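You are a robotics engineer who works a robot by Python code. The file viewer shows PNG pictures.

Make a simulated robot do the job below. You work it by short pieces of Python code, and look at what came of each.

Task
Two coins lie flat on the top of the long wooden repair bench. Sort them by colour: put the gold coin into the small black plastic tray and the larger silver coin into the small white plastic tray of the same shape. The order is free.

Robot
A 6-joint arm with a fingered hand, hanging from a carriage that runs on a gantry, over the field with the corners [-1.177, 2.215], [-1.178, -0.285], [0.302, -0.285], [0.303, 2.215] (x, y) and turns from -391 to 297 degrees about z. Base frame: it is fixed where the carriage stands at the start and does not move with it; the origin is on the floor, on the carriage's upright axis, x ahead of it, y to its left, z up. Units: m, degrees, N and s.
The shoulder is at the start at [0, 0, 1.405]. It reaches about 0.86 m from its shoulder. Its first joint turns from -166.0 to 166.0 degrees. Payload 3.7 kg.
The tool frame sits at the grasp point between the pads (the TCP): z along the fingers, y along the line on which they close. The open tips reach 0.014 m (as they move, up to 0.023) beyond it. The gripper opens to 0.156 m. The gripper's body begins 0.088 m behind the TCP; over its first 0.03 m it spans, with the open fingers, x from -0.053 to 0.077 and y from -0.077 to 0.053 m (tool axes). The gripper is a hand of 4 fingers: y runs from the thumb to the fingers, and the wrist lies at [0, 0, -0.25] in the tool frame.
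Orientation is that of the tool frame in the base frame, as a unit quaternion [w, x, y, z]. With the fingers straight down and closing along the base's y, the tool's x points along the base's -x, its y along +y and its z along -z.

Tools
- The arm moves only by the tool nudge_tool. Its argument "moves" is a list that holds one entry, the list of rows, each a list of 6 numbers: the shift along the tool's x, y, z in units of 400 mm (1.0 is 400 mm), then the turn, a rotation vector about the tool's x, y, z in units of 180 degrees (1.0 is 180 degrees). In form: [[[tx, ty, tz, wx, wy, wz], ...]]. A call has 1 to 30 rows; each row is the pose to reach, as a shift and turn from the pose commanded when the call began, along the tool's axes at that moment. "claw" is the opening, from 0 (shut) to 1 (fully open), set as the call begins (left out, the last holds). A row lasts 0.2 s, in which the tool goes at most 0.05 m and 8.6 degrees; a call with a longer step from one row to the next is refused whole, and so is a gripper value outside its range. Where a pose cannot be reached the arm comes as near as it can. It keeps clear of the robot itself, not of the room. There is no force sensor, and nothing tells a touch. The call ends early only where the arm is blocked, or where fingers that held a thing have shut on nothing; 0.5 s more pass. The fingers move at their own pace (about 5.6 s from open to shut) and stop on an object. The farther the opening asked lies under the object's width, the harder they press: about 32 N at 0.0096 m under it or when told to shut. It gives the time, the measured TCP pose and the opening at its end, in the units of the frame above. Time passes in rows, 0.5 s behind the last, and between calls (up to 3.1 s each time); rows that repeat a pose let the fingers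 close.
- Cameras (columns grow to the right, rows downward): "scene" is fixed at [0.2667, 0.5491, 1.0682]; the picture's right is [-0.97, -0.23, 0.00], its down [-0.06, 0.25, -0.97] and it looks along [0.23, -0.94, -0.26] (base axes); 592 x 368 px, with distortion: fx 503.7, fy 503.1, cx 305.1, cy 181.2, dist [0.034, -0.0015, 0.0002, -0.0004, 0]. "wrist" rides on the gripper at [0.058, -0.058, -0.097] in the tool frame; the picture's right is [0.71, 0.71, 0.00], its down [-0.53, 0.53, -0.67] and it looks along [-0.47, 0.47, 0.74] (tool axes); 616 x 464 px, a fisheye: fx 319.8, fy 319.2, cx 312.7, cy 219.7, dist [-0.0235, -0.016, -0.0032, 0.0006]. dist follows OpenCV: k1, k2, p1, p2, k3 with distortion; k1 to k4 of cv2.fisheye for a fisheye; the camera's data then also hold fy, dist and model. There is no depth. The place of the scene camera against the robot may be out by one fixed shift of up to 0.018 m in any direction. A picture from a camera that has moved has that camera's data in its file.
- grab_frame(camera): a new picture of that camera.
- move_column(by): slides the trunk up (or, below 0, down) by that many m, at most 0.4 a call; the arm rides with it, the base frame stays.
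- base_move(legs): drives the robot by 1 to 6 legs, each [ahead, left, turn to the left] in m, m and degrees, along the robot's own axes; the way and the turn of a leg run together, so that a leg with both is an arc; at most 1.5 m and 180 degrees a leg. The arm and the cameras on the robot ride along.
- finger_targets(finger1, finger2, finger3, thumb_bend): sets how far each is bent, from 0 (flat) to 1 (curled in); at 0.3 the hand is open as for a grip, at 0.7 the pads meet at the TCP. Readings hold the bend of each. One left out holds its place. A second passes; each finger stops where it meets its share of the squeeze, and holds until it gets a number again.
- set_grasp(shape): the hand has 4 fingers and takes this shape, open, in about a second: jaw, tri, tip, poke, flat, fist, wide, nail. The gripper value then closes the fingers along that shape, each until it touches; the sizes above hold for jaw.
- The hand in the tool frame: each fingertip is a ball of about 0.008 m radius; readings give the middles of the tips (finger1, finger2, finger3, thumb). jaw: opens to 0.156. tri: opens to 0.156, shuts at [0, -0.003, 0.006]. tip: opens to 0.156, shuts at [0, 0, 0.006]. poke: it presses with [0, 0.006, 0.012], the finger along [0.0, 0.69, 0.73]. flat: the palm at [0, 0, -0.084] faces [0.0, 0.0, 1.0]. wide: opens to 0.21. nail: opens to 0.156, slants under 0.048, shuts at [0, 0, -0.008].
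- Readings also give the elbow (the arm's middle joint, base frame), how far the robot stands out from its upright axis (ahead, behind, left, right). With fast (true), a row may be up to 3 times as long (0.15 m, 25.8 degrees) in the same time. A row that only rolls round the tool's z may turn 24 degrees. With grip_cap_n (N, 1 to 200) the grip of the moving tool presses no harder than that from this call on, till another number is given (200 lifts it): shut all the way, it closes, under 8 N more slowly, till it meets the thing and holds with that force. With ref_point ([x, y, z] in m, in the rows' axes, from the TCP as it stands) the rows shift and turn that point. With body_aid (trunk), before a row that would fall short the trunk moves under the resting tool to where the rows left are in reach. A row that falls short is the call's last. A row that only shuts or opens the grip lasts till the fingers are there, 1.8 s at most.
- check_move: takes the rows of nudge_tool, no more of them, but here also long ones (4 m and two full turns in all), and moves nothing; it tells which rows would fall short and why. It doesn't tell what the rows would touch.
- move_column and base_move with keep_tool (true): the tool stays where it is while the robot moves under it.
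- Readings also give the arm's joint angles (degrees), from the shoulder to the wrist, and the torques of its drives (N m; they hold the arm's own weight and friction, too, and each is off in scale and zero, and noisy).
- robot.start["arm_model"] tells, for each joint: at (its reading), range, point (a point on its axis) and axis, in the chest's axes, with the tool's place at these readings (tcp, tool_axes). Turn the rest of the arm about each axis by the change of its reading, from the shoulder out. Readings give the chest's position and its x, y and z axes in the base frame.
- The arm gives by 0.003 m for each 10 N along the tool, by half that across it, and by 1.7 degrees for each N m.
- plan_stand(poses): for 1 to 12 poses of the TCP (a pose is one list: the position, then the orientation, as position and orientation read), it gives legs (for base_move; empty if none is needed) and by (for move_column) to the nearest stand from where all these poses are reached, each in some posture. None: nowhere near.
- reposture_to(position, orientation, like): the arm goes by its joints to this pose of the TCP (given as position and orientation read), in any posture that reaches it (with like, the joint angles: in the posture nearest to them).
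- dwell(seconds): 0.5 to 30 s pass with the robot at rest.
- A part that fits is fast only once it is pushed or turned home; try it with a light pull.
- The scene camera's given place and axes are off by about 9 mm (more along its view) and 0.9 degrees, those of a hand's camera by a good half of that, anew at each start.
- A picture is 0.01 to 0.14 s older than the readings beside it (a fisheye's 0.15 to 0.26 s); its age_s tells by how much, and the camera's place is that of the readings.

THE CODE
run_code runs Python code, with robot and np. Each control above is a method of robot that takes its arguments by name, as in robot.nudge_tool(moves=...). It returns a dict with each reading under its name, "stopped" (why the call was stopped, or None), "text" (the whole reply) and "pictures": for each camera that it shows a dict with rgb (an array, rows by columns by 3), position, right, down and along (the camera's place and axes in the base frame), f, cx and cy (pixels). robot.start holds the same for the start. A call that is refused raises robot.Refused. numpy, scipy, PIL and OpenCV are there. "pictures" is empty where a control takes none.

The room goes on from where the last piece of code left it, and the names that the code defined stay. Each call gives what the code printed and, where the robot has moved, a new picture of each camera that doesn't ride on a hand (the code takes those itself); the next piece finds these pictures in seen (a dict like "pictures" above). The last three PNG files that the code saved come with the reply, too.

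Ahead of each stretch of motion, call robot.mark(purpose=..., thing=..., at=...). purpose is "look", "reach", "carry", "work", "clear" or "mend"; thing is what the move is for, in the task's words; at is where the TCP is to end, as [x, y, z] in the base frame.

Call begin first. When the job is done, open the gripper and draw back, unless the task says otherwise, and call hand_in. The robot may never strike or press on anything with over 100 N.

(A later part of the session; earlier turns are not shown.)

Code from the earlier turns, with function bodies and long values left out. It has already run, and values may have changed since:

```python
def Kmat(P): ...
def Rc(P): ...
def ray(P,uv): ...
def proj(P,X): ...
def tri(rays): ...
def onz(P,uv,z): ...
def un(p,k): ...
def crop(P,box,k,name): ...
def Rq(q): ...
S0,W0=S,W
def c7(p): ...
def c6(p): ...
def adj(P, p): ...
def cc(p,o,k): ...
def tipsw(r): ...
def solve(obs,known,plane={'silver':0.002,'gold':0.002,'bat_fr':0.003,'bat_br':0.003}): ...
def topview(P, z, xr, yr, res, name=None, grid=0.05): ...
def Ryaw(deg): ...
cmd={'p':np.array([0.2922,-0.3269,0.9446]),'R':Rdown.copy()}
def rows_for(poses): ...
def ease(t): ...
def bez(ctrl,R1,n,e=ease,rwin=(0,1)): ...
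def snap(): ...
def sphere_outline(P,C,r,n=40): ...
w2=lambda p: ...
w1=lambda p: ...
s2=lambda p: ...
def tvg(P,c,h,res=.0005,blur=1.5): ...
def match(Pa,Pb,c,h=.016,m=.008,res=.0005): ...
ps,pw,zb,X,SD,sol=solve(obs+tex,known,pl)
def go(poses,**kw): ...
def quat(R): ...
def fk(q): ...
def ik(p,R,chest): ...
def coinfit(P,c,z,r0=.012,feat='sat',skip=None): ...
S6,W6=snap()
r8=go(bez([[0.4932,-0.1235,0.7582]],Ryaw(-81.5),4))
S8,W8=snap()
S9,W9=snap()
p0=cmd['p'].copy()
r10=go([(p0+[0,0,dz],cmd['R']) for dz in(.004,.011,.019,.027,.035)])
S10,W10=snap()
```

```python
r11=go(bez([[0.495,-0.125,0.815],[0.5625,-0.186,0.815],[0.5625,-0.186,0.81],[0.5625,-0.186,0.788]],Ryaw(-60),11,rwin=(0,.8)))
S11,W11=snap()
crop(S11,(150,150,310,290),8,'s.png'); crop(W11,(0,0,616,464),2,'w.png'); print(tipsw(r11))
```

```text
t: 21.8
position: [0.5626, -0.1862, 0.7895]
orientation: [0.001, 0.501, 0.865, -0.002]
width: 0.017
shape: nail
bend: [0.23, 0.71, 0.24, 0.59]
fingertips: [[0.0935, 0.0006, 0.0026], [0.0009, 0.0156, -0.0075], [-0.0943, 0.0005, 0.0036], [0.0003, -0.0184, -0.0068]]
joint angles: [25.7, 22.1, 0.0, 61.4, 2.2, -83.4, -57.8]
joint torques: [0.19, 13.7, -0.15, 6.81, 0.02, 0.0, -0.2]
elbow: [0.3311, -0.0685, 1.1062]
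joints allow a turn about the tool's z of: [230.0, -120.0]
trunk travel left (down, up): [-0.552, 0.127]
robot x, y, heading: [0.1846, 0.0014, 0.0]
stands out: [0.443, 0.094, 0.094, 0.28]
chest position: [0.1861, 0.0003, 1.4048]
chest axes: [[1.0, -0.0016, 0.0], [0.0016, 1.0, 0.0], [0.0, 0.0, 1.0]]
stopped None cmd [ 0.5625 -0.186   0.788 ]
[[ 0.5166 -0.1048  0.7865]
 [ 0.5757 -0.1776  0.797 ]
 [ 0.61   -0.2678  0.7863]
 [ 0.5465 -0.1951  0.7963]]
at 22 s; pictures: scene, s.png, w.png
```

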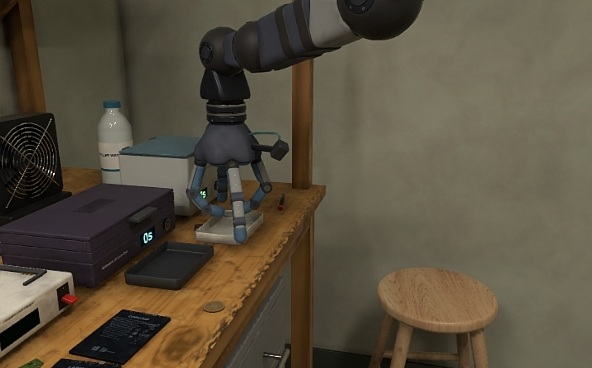

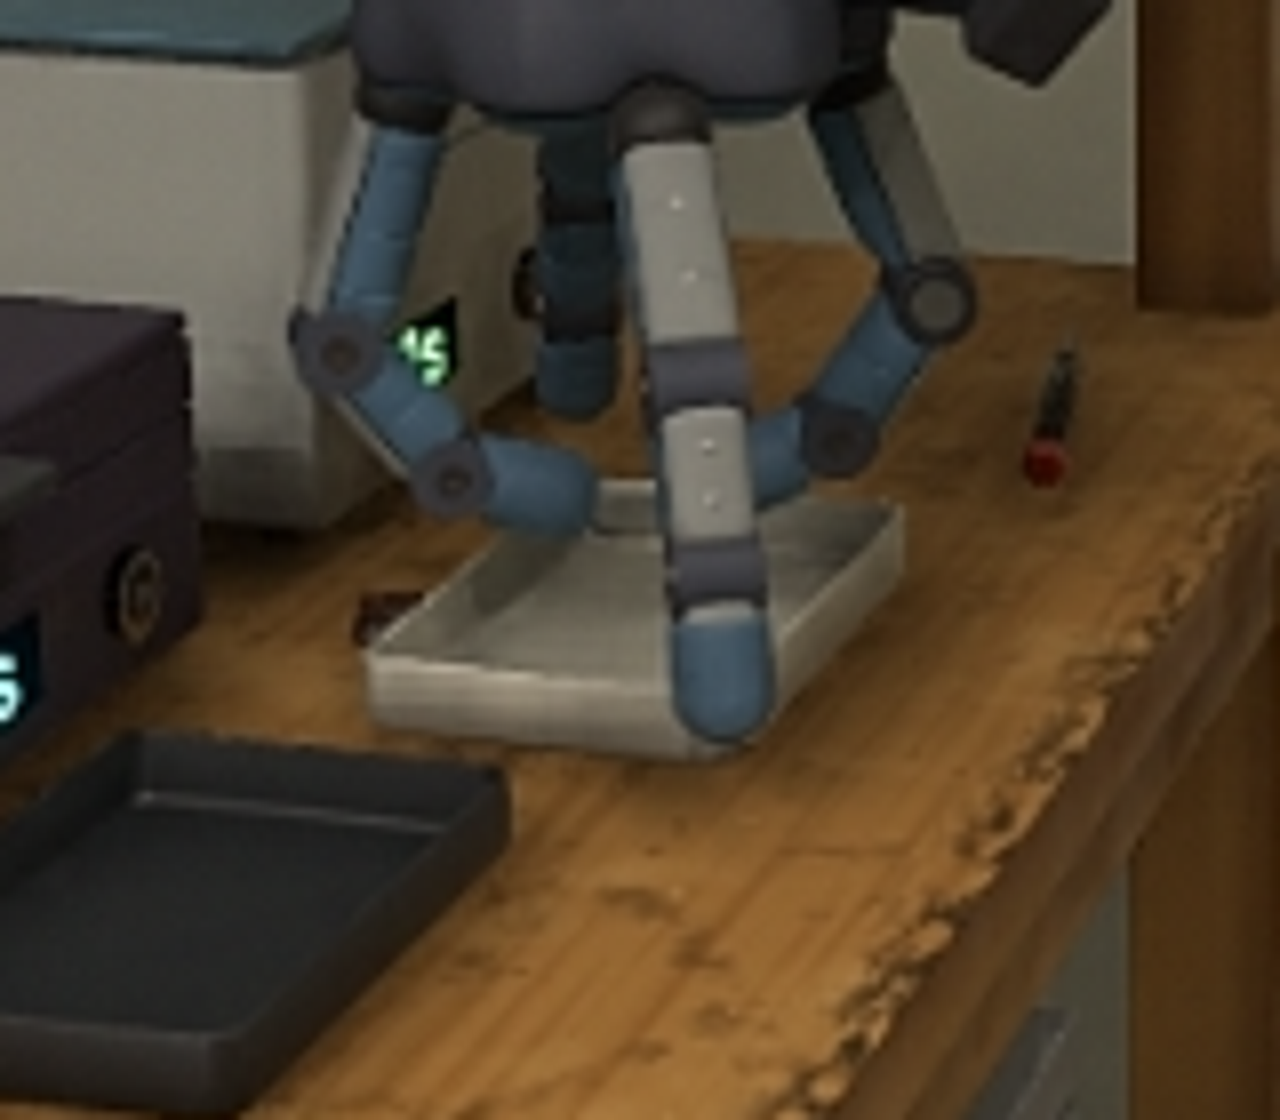

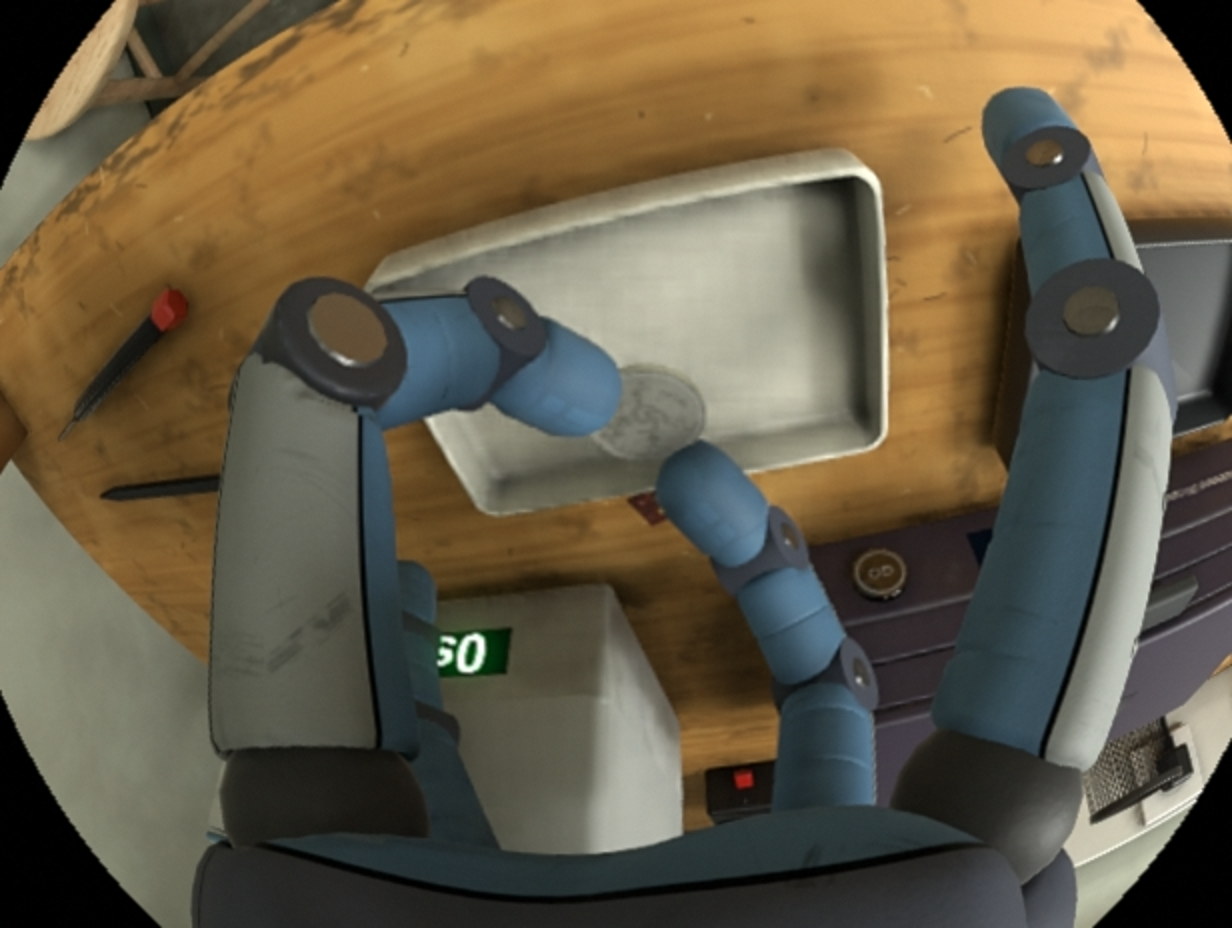

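```python
r12=go(bez([[0.563,-0.186,0.7725]],Ryaw(-60),4))
robot.mark(purpose='clear',thing='silver coin',at=[0.563,-0.186,0.7725])
r13=go([(cmd['p'],cmd['R'])],claw=0.029/0.156,grip_cap_n=200)
S13,W13=snap()
crop(S13,(150,150,310,290),8,'s.png'); crop(W13,(0,0,616,464),2,'w.png'); print(tipsw(r13))
```

```text
t: 23.1
position: [0.5628, -0.1849, 0.7721]
orientation: [0.002, 0.501, 0.865, -0.001]
width: 0.0169
shape: nail
bend: [0.23, 0.71, 0.24, 0.59]
fingertips: [[0.0935, 0.0006, 0.0026], [0.0009, 0.0156, -0.0075], [-0.0943, 0.0005, 0.0036], [0.0003, -0.0184, -0.0068]]
joint angles: [25.7, 23.0, 0.0, 56.3, 1.4, -79.2, -56.9]
joint torques: [0.06, 13.19, -0.36, 6.53, 0.13, -0.03, -0.14]
elbow: [0.3373, -0.0704, 1.1056]
joints allow a turn about the tool's z of: [230.0, -110.0]
trunk travel left (down, up): [-0.552, 0.127]
robot x, y, heading: [0.1846, 0.0014, 0.0]
stands out: [0.443, 0.094, 0.094, 0.278]
chest position: [0.1861, 0.0004, 1.4048]
chest axes: [[1.0, -0.0016, 0.0], [0.0016, 1.0, 0.0], [0.0, 0.0, 1.0]]
stopped None cmd [ 0.563  -0.186   0.7725]
t: 24.6
position: [0.5628, -0.185, 0.7722]
orientation: [0.002, 0.501, 0.865, -0.002]
width: 0.028
shape: nail
bend: [0.05, 0.68, 0.02, 0.56]
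fingertips: [[0.1131, -0.0002, -0.011], [0.0005, 0.0227, -0.0072], [-0.114, -0.0008, -0.0107], [-0.0003, -0.0239, -0.0075]]
joint angles: [25.7, 23.0, 0.0, 56.4, 1.4, -79.2, -56.9]
joint torques: [0.0, 13.71, -0.52, 6.0, 0.09, -0.03, -0.2]
elbow: [0.3331, -0.072, 1.1048]
joints allow a turn about the tool's z of: [230.0, -110.0]
trunk travel left (down, up): [-0.552, 0.127]
robot x, y, heading: [0.1846, 0.0014, 0.0]
stands out: [0.447, 0.094, 0.094, 0.297]
chest position: [0.1861, 0.0003, 1.4048]
chest axes: [[1.0, -0.0016, 0.0], [0.0016, 1.0, 0.0], [0.0, 0.0, 1.0]]
stopped None cmd [ 0.563  -0.186   0.7725]
[[ 0.5063 -0.0869  0.7826]
 [ 0.5822 -0.1732  0.7794]
 [ 0.6188 -0.2842  0.7835]
 [ 0.5422 -0.1971  0.7797]]
at 25 s; pictures: scene, s.png, w.png
```

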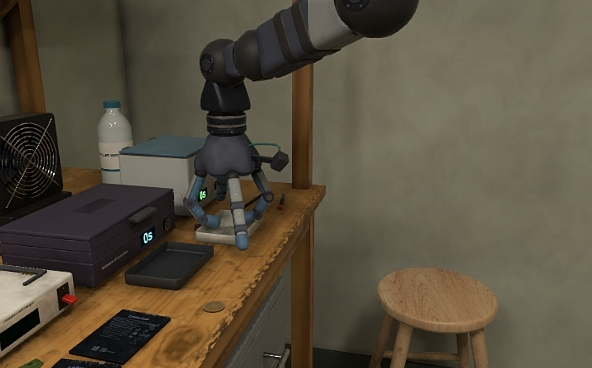

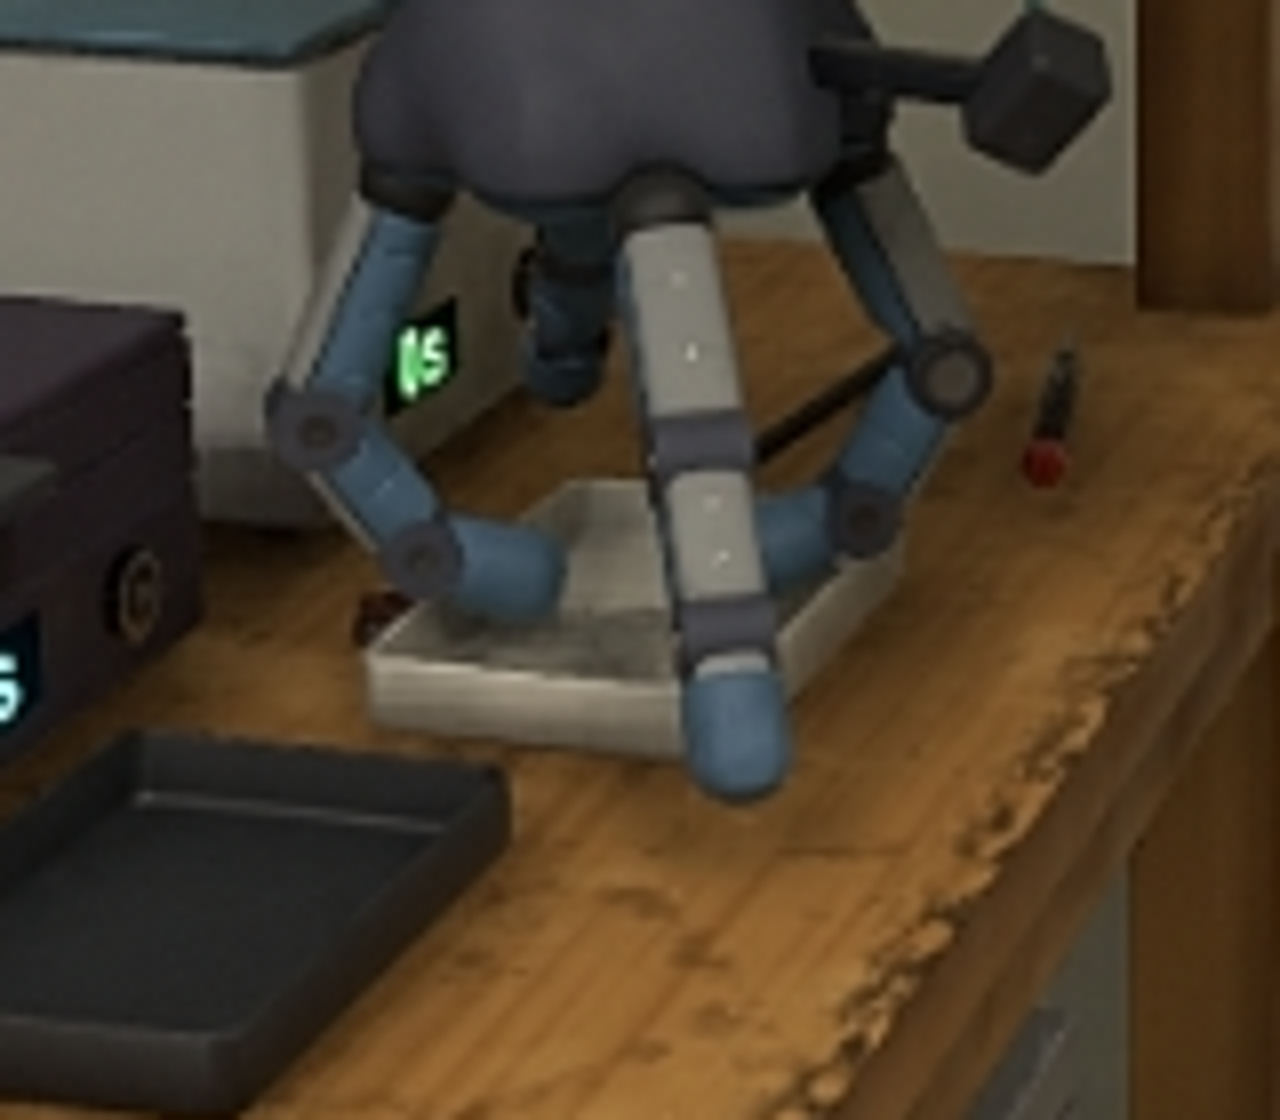

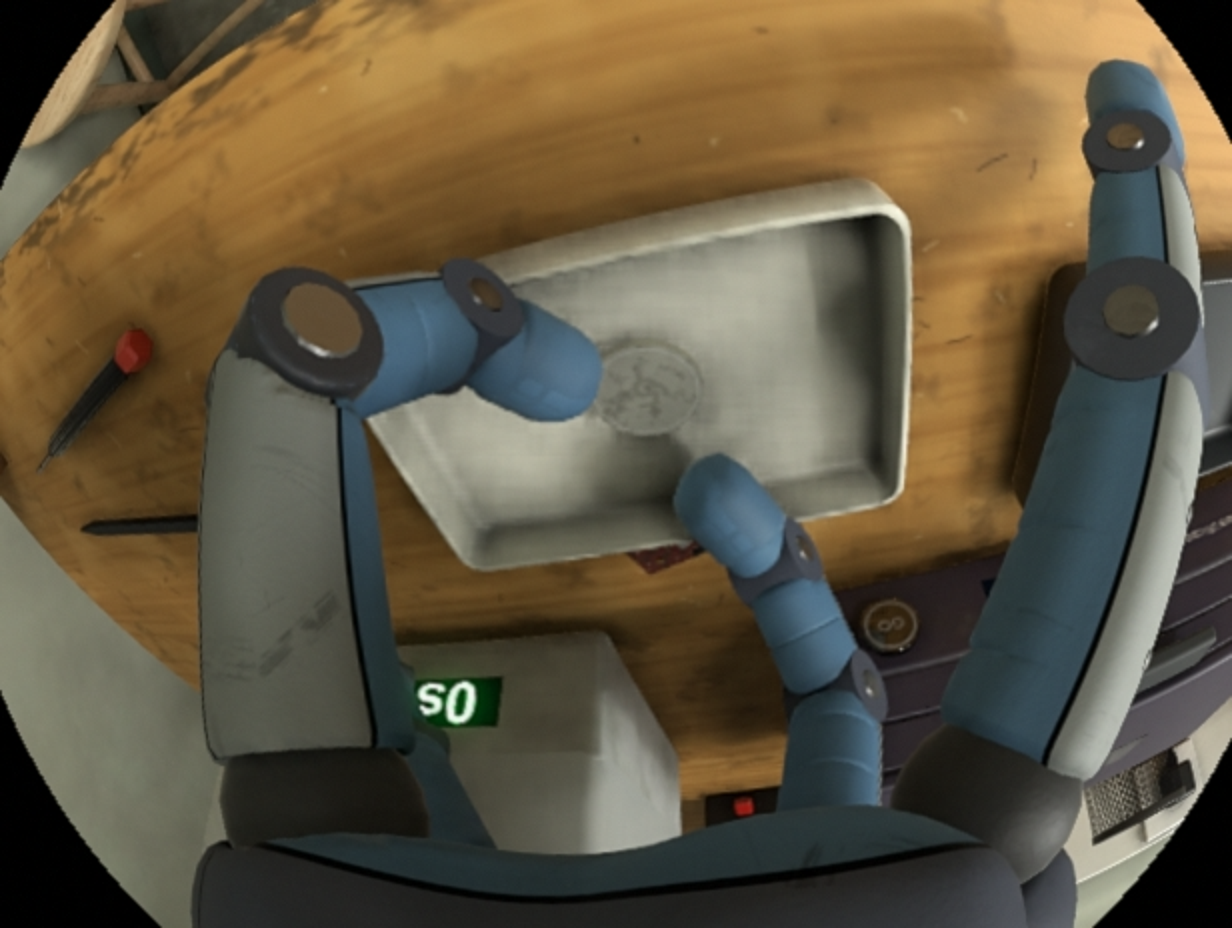

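```python
print(onz(adj(W6,pw),un((1085,45),2),.761),onz(adj(W10,pw),un((1168,63),2),.761),X['gold'])
robot.mark(purpose='reach',thing='gold coin',at=[0.495,0.043,0.759])
poses=bez([[0.563,-0.186,0.835],[0.52,-0.15,0.82],[0.495,0.043,0.81],[0.495,0.043,0.81],[0.495,0.043,0.768]],Ryaw(-90),18,rwin=(.2,.8))
print(np.array([p for p,R in poses]))
r14=go(poses,claw=0.033/0.156)
S14,W14=snap()
crop(S14,(130,220,290,360),8,'s.png'); crop(W14,(0,0,616,464),2,'w.png'); print(tipsw(r14))
topview(adj(W14,pw),.761,(.45,.55),(-.02,0.10),.0001,'t.png',grid=.01);
```

```text
[0.494  0.0407 0.761 ] [0.4942 0.0426 0.761 ] [0.4959 0.0428 0.761 ]
[[ 0.563  -0.186   0.7752]
 [ 0.5625 -0.1855  0.7823]
 [ 0.5609 -0.1836  0.7917]
 [ 0.5573 -0.1784  0.8012]
 [ 0.5515 -0.1678  0.8089]
 [ 0.5435 -0.1502  0.8141]
 [ 0.5342 -0.1251  0.8165]
 [ 0.5246 -0.0941  0.8164]
 [ 0.5156 -0.0603  0.8145]
 [ 0.508  -0.0276  0.8114]
 [ 0.5024  0.      0.8072]
 [ 0.4986  0.0204  0.802 ]
 [ 0.4965  0.0332  0.7958]
 [ 0.4955  0.0398  0.7888]
 [ 0.4951  0.0423  0.7815]
 [ 0.495   0.0429  0.7747]
 [ 0.495   0.043   0.7698]
 [ 0.495   0.043   0.768 ]]
t: 28.5
position: [0.4941, 0.0435, 0.7683]
orientation: [-0.001, 0.708, 0.707, -0.002]
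width: 0.0314
shape: nail
bend: [0.04, 0.66, 0.0, 0.55]
fingertips: [[0.1131, -0.0002, -0.011], [-0.0003, 0.0249, -0.0066], [-0.1156, -0.0003, -0.0119], [-0.0003, -0.0247, -0.007]]
joint angles: [-8.5, 2.5, 0.0, 84.5, 1.7, -87.2, 6.9]
joint torques: [0.03, 8.76, -0.27, 6.21, 0.07, 0.07, -0.2]
elbow: [0.2366, 0.0066, 1.0683]
joints allow a turn about the tool's z of: [170.0, -180.0]
trunk travel left (down, up): [-0.552, 0.127]
robot x, y, heading: [0.1846, 0.0014, 0.0]
stands out: [0.386, 0.094, 0.169, 0.094]
chest position: [0.1861, 0.0003, 1.4048]
chest axes: [[1.0, -0.0016, 0.0], [0.0016, 1.0, 0.0], [0.0, 0.0, 1.0]]
stopped None cmd [0.495 0.043 0.768]
[[ 0.4941  0.1566  0.7791]
 [ 0.519   0.0432  0.7748]
 [ 0.4937 -0.0721  0.7804]
 [ 0.4694  0.0432  0.7754]]
at 28 s; pictures: scene, s.png, w.png, t.png
```

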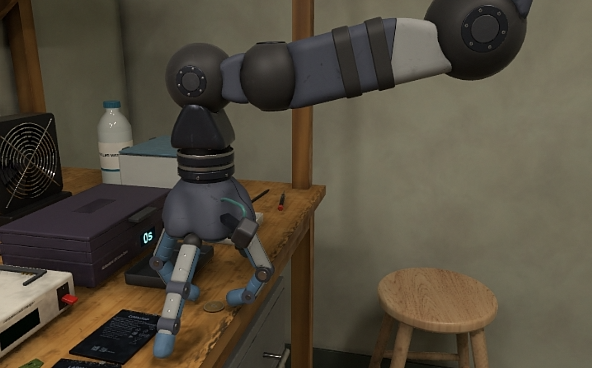

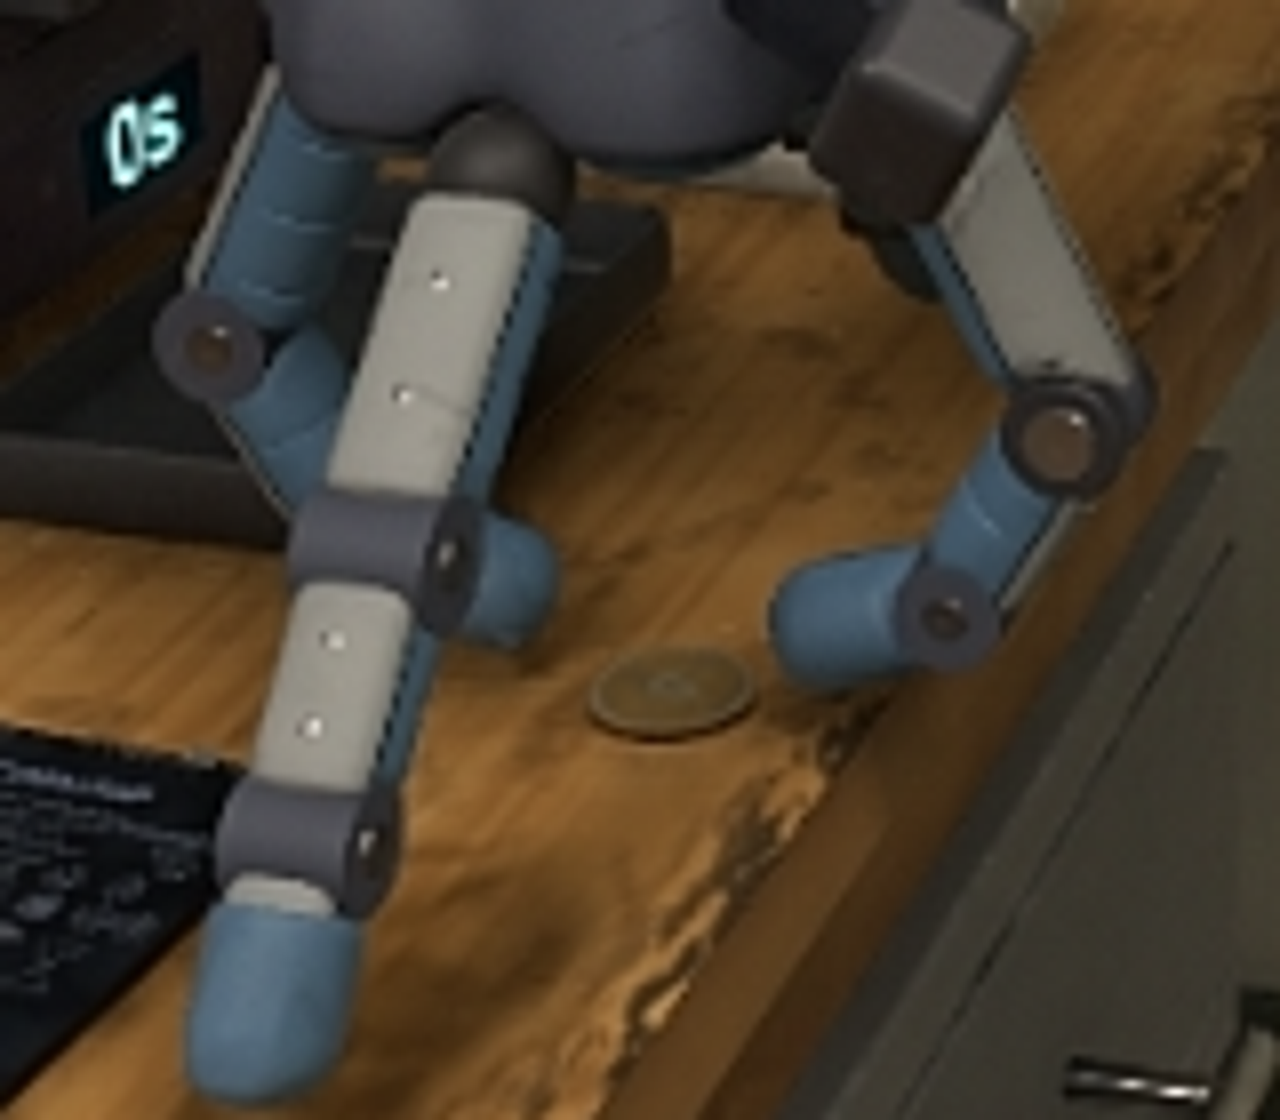

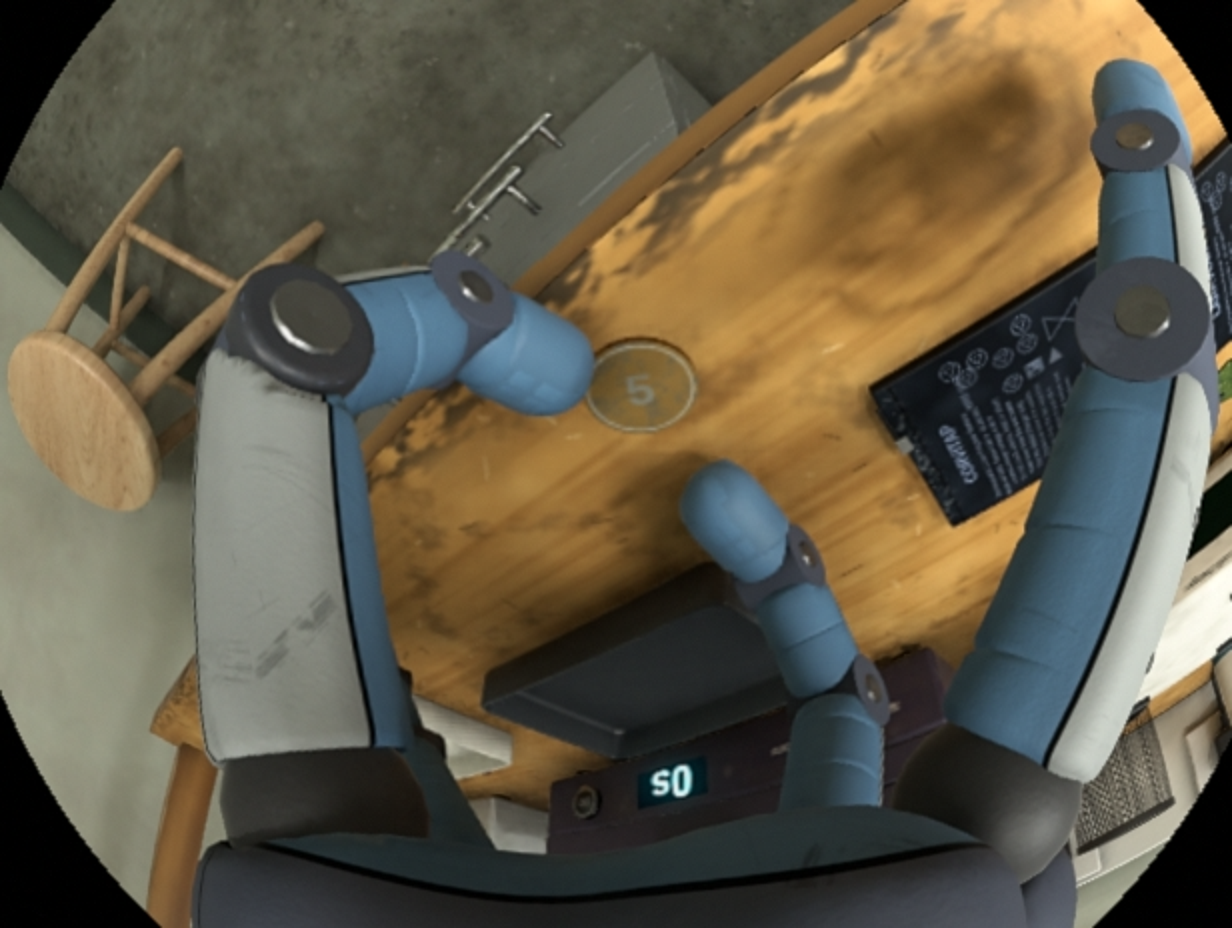

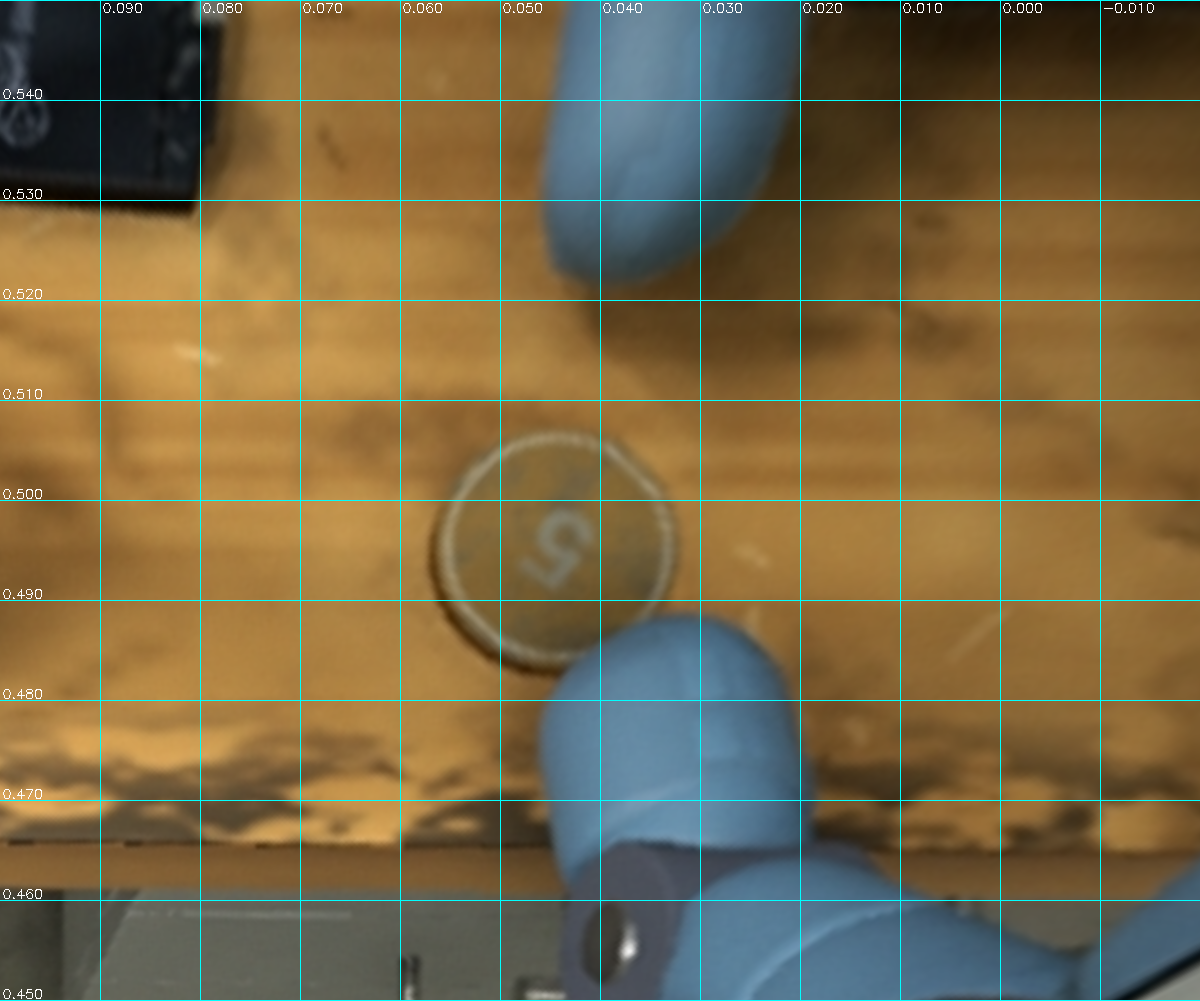

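```python
def onplane(P,uv,p0,n):
    o,d=ray(P,uv); return o+d*np.dot(np.array(p0)-o,n)/np.dot(d,n)
SA=adj(S0,ps)
for n,uv in dict(tfl=un((270,715),3),tfr=un((520,568),3),bfl=un((285,860),3),bfr=c7((455,268)),hbl=c7((128,203)),hbr=c7((265,118))).items(): print(n,onplane(SA,uv,(.649,0,0),(1,0,0)))
print('handle',tri([ray(SA,c7((200,208))),ray(adj(W0,pw),c6((555,795)))]),tri([ray(SA,c7((330,124))),ray(adj(W0,pw),c6((425,745)))]))
print('disp',tri([ray(SA,c7((265,330))),ray(adj(W14,pw),un((672,783),2)),ray(adj(W6,pw),un((956,530),2)),ray(adj(W0,pw),c6((415,635)))]))
for uv in (c7((200,208)),c7((330,124))): print(onz(SA,uv,.822))
# finger joints in the tool frame, from S10
R=Rq(r10['orientation']);p=np.array(r10['position'])
for n,uv in dict(f2_knuckle=(250,298),f2_dist=(383,466),th_knuckle=(994,315),th_dist=(862,480),f2_out=(199,298),f2_base=(345,35),f2_under=(383,511),th_under=(862,526),th_low=(745,556)).items():
    Y=onplane(adj(S10,ps),cc(uv,(190,170),9),p+R[:,0]*(.009 if n not in('f2_base','th_low') else 0),R[:,0]); print(n,R.T@(Y-p))
topview(adj(W6,pw),.7755,(.5,.70),(-.16,0.10),.00025,'t.png',grid=.02);
topview(SA,.7755,(.5,.70),(-.16,0.10),.00025,'s.png',grid=.02);
crop(S0,(60,170,220,300),8,'w.png')
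```

```text
tfl [0.649  0.0422 0.8303]
tfr [ 0.649  -0.165   0.8307]
bfl [0.649  0.0433 0.7678]
bfr [ 0.649  -0.1614  0.7669]
hbl [ 0.649  -0.0376  0.8264]
hbr [ 0.649  -0.0876  0.8272]
handle (array([ 0.6336, -0.0373,  0.8266]), [np.float64(0.0002590570070748122), np.float64(0.0002590570070747157)]) (array([ 0.6335, -0.0862,  0.8271]), [np.float64(0.0005241993121523584), np.float64(0.0005241993121524801)])
disp (array([ 0.6485, -0.0815,  0.7824]), [np.float64(0.001104413325916734), np.float64(0.0009744747780448203), np.float64(0.0017010878921313516), np.float64(0.0016102963949884465)])
[ 0.6411 -0.0491  0.822 ]
[ 0.6423 -0.101   0.822 ]
f2_knuckle [ 0.009   0.0591 -0.0419]
f2_dist [ 0.009   0.0388 -0.0145]
th_knuckle [ 0.009  -0.0586 -0.0426]
th_dist [ 0.009  -0.0377 -0.0146]
f2_out [ 0.009   0.0672 -0.0417]
f2_base [-0.      0.0444 -0.0828]
f2_under [ 0.009   0.0391 -0.0068]
th_under [ 0.009  -0.0377 -0.0069]
th_low [-0.     -0.0176  0.0024]
at 28 s; pictures: t.png, s.png, w.png
```

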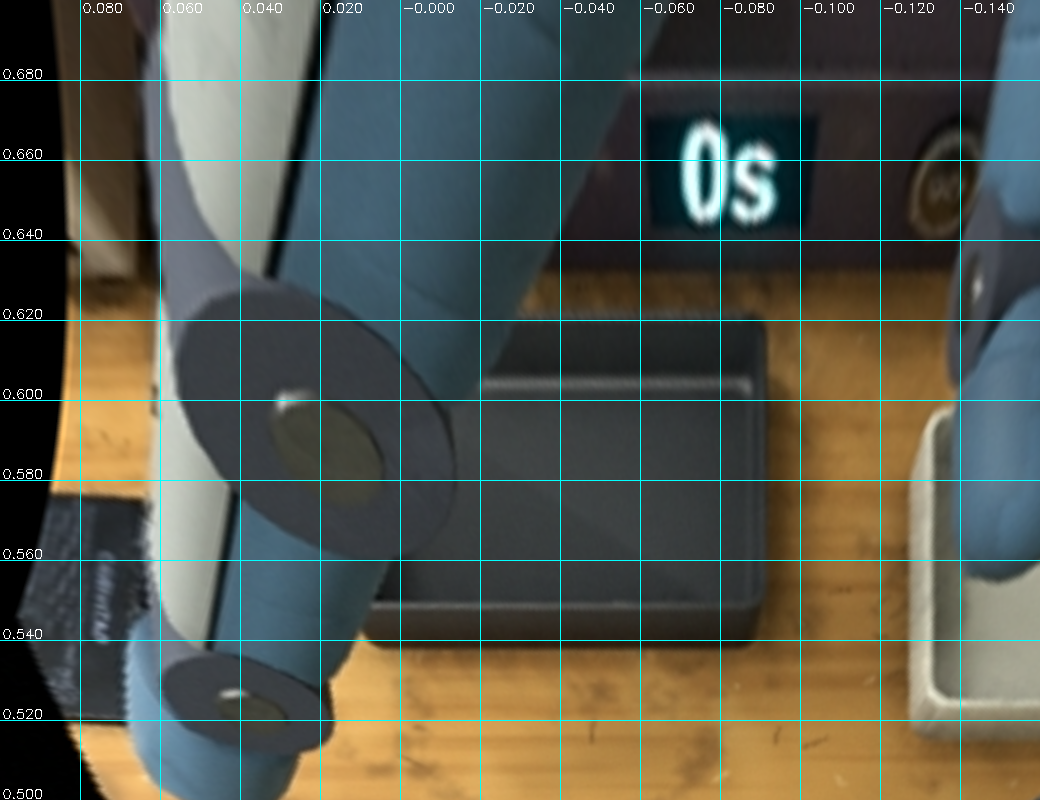

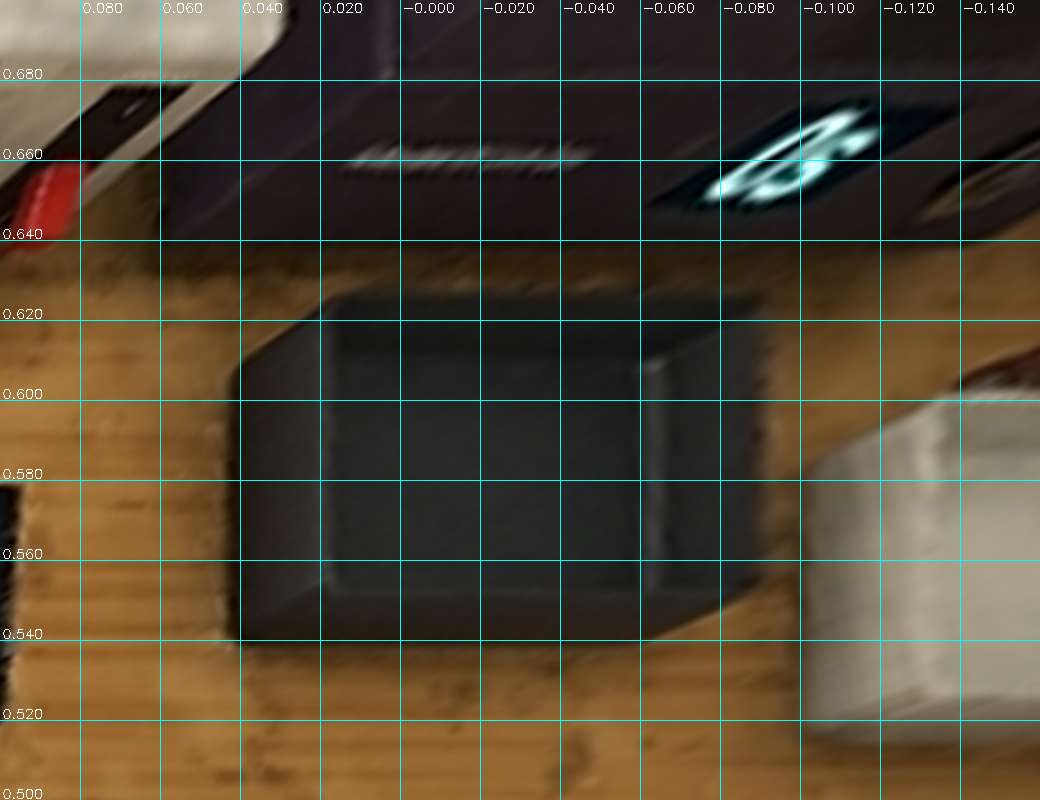

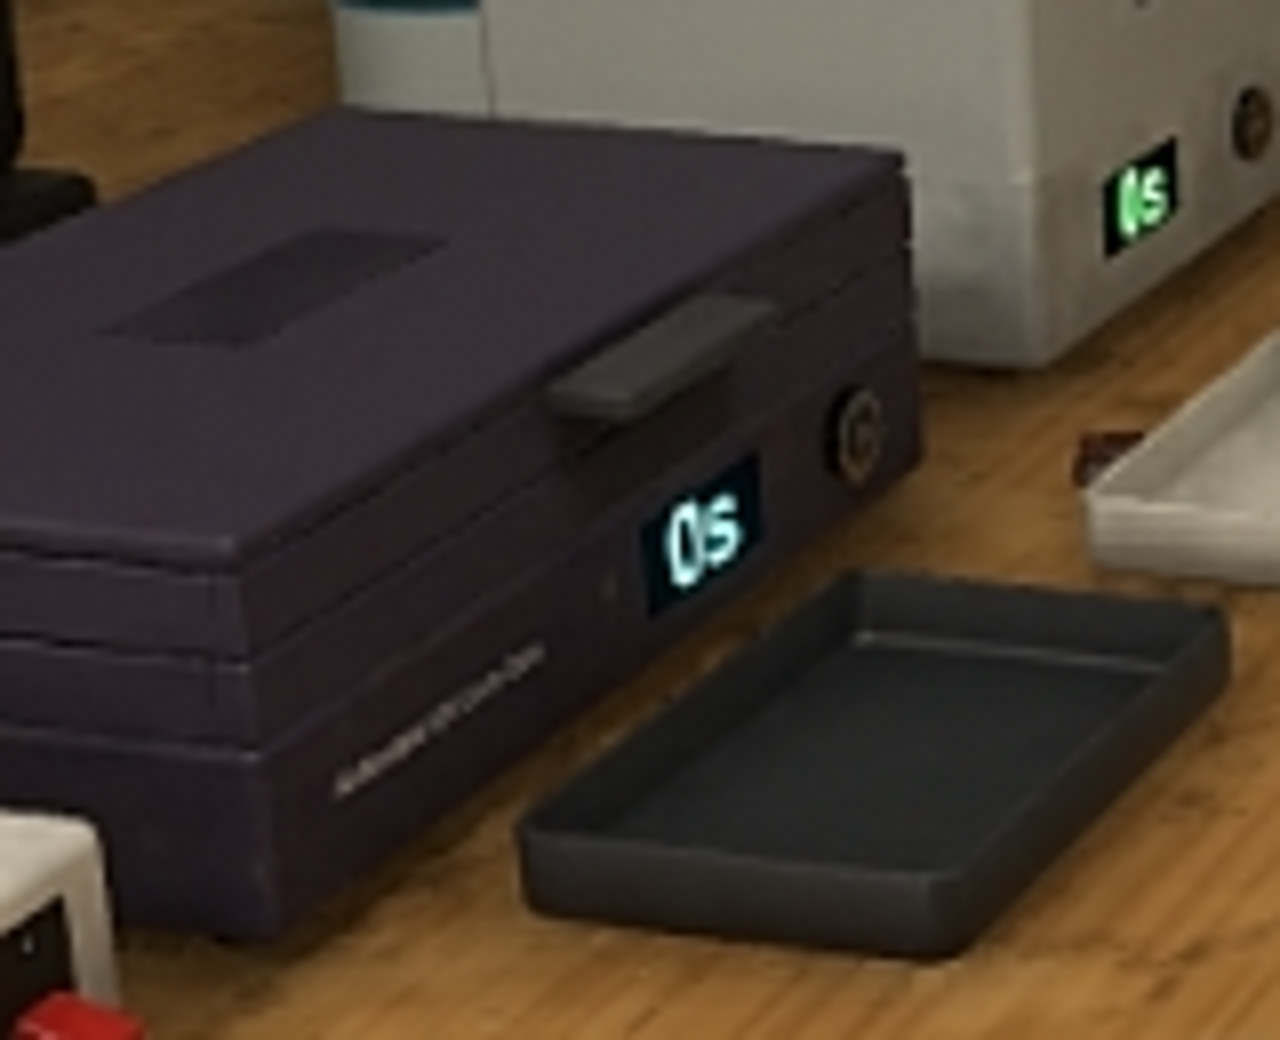

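```python
robot.mark(purpose='reach',thing='gold coin',at=[0.4954,0.0436,0.759])
r15=go(bez([[0.4954,0.0436,0.762],[0.4954,0.0436,0.7584]],Ryaw(-90),5))
drop=(r14['joint torques'][1]-r15['joint torques'][1])+(r14['joint torques'][3]-r15['joint torques'][3]); print('drop',drop)
if drop>1.2:
    r16=go([(cmd['p'],cmd['R'])],claw=0,grip_cap_n=5)
    if r16['width']>0.012:
        robot.mark(purpose='carry',thing='gold coin',at=[0.575,-0.03,0.777])
        p0=cmd['p'].copy()
        r17=go([(p0+[0,0,dz],cmd['R']) for dz in(.004,.011,.019,.027,.035)])
S17,W17=snap()
crop(S17,(130,200,290,340),8,'s.png'); crop(W17,(0,0,616,464),2,'w.png')
```

```text
t: 29.7
position: [0.4953, 0.0437, 0.76]
orientation: [0.0, 0.708, 0.706, -0.001]
width: 0.0323
shape: nail
bend: [0.04, 0.67, 0.0, 0.55]
fingertips: [[0.1131, -0.0002, -0.011], [-0.0009, 0.024, -0.0085], [-0.1156, -0.0003, -0.0119], [0.0004, -0.0237, -0.0086]]
joint angles: [-8.5, 2.9, 0.0, 82.1, 0.9, -85.2, 7.7]
joint torques: [0.01, 7.26, -0.45, 5.41, -0.09, 0.0, -0.1]
elbow: [0.2401, 0.0056, 1.0674]
joints allow a turn about the tool's z of: [170.0, -180.0]
trunk travel left (down, up): [-0.552, 0.127]
robot x, y, heading: [0.1846, 0.0014, 0.0]
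stands out: [0.387, 0.094, 0.17, 0.094]
chest position: [0.1863, 0.0002, 1.4049]
chest axes: [[1.0, -0.0016, 0.0002], [0.0016, 1.0, -0.0001], [-0.0002, 0.0001, 1.0]]
stopped None cmd [0.4954 0.0436 0.7584]
drop 2.3
t: 31.2
position: [0.4952, 0.0441, 0.7599]
orientation: [0.0, 0.708, 0.706, -0.001]
width: 0.0196
shape: nail
bend: [0.09, 0.71, 0.1, 0.59]
fingertips: [[0.1098, -0.0004, -0.0066], [0.0002, 0.0169, -0.0081], [-0.1081, 0.0002, -0.007], [0.0003, -0.0169, -0.0077]]
joint angles: [-8.5, 2.9, 0.0, 82.1, 0.7, -85.2, 7.9]
joint torques: [-0.07, 6.93, -0.47, 5.22, 0.13, -0.14, -0.19]
elbow: [0.2401, 0.0056, 1.0674]
joints allow a turn about the tool's z of: [170.0, -180.0]
trunk travel left (down, up): [-0.552, 0.127]
robot x, y, heading: [0.1846, 0.0014, 0.0]
stands out: [0.382, 0.094, 0.166, 0.094]
chest position: [0.1863, 0.0003, 1.4048]
chest axes: [[1.0, -0.0016, 0.0002], [0.0016, 1.0, 0.0], [-0.0002, 0.0, 1.0]]
stopped None cmd [0.4954 0.0436 0.7584]
t: 32.6
position: [0.4966, 0.0433, 0.7923]
orientation: [0.0, 0.708, 0.706, -0.002]
width: 0.0196
shape: nail
bend: [0.15, 0.71, 0.15, 0.59]
fingertips: [[0.1033, 0.0001, -0.0011], [0.0002, 0.0169, -0.0081], [-0.1032, 0.0, -0.0005], [0.0003, -0.0169, -0.0077]]
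joint angles: [-8.0, 1.9, 0.0, 90.6, -0.8, -92.6, 8.9]
joint torques: [0.27, 8.91, -0.33, 6.23, 0.22, -0.09, -0.24]
elbow: [0.2346, 0.0043, 1.066]
joints allow a turn about the tool's z of: [170.0, -190.0]
trunk travel left (down, up): [-0.552, 0.127]
robot x, y, heading: [0.1846, 0.0014, 0.0]
stands out: [0.381, 0.094, 0.158, 0.094]
chest position: [0.1861, 0.0003, 1.4048]
chest axes: [[1.0, -0.0016, 0.0], [0.0016, 1.0, 0.0], [0.0, 0.0, 1.0]]
stopped None cmd [0.4954 0.0436 0.7934]
at 33 s; pictures: scene, s.png, w.png
```

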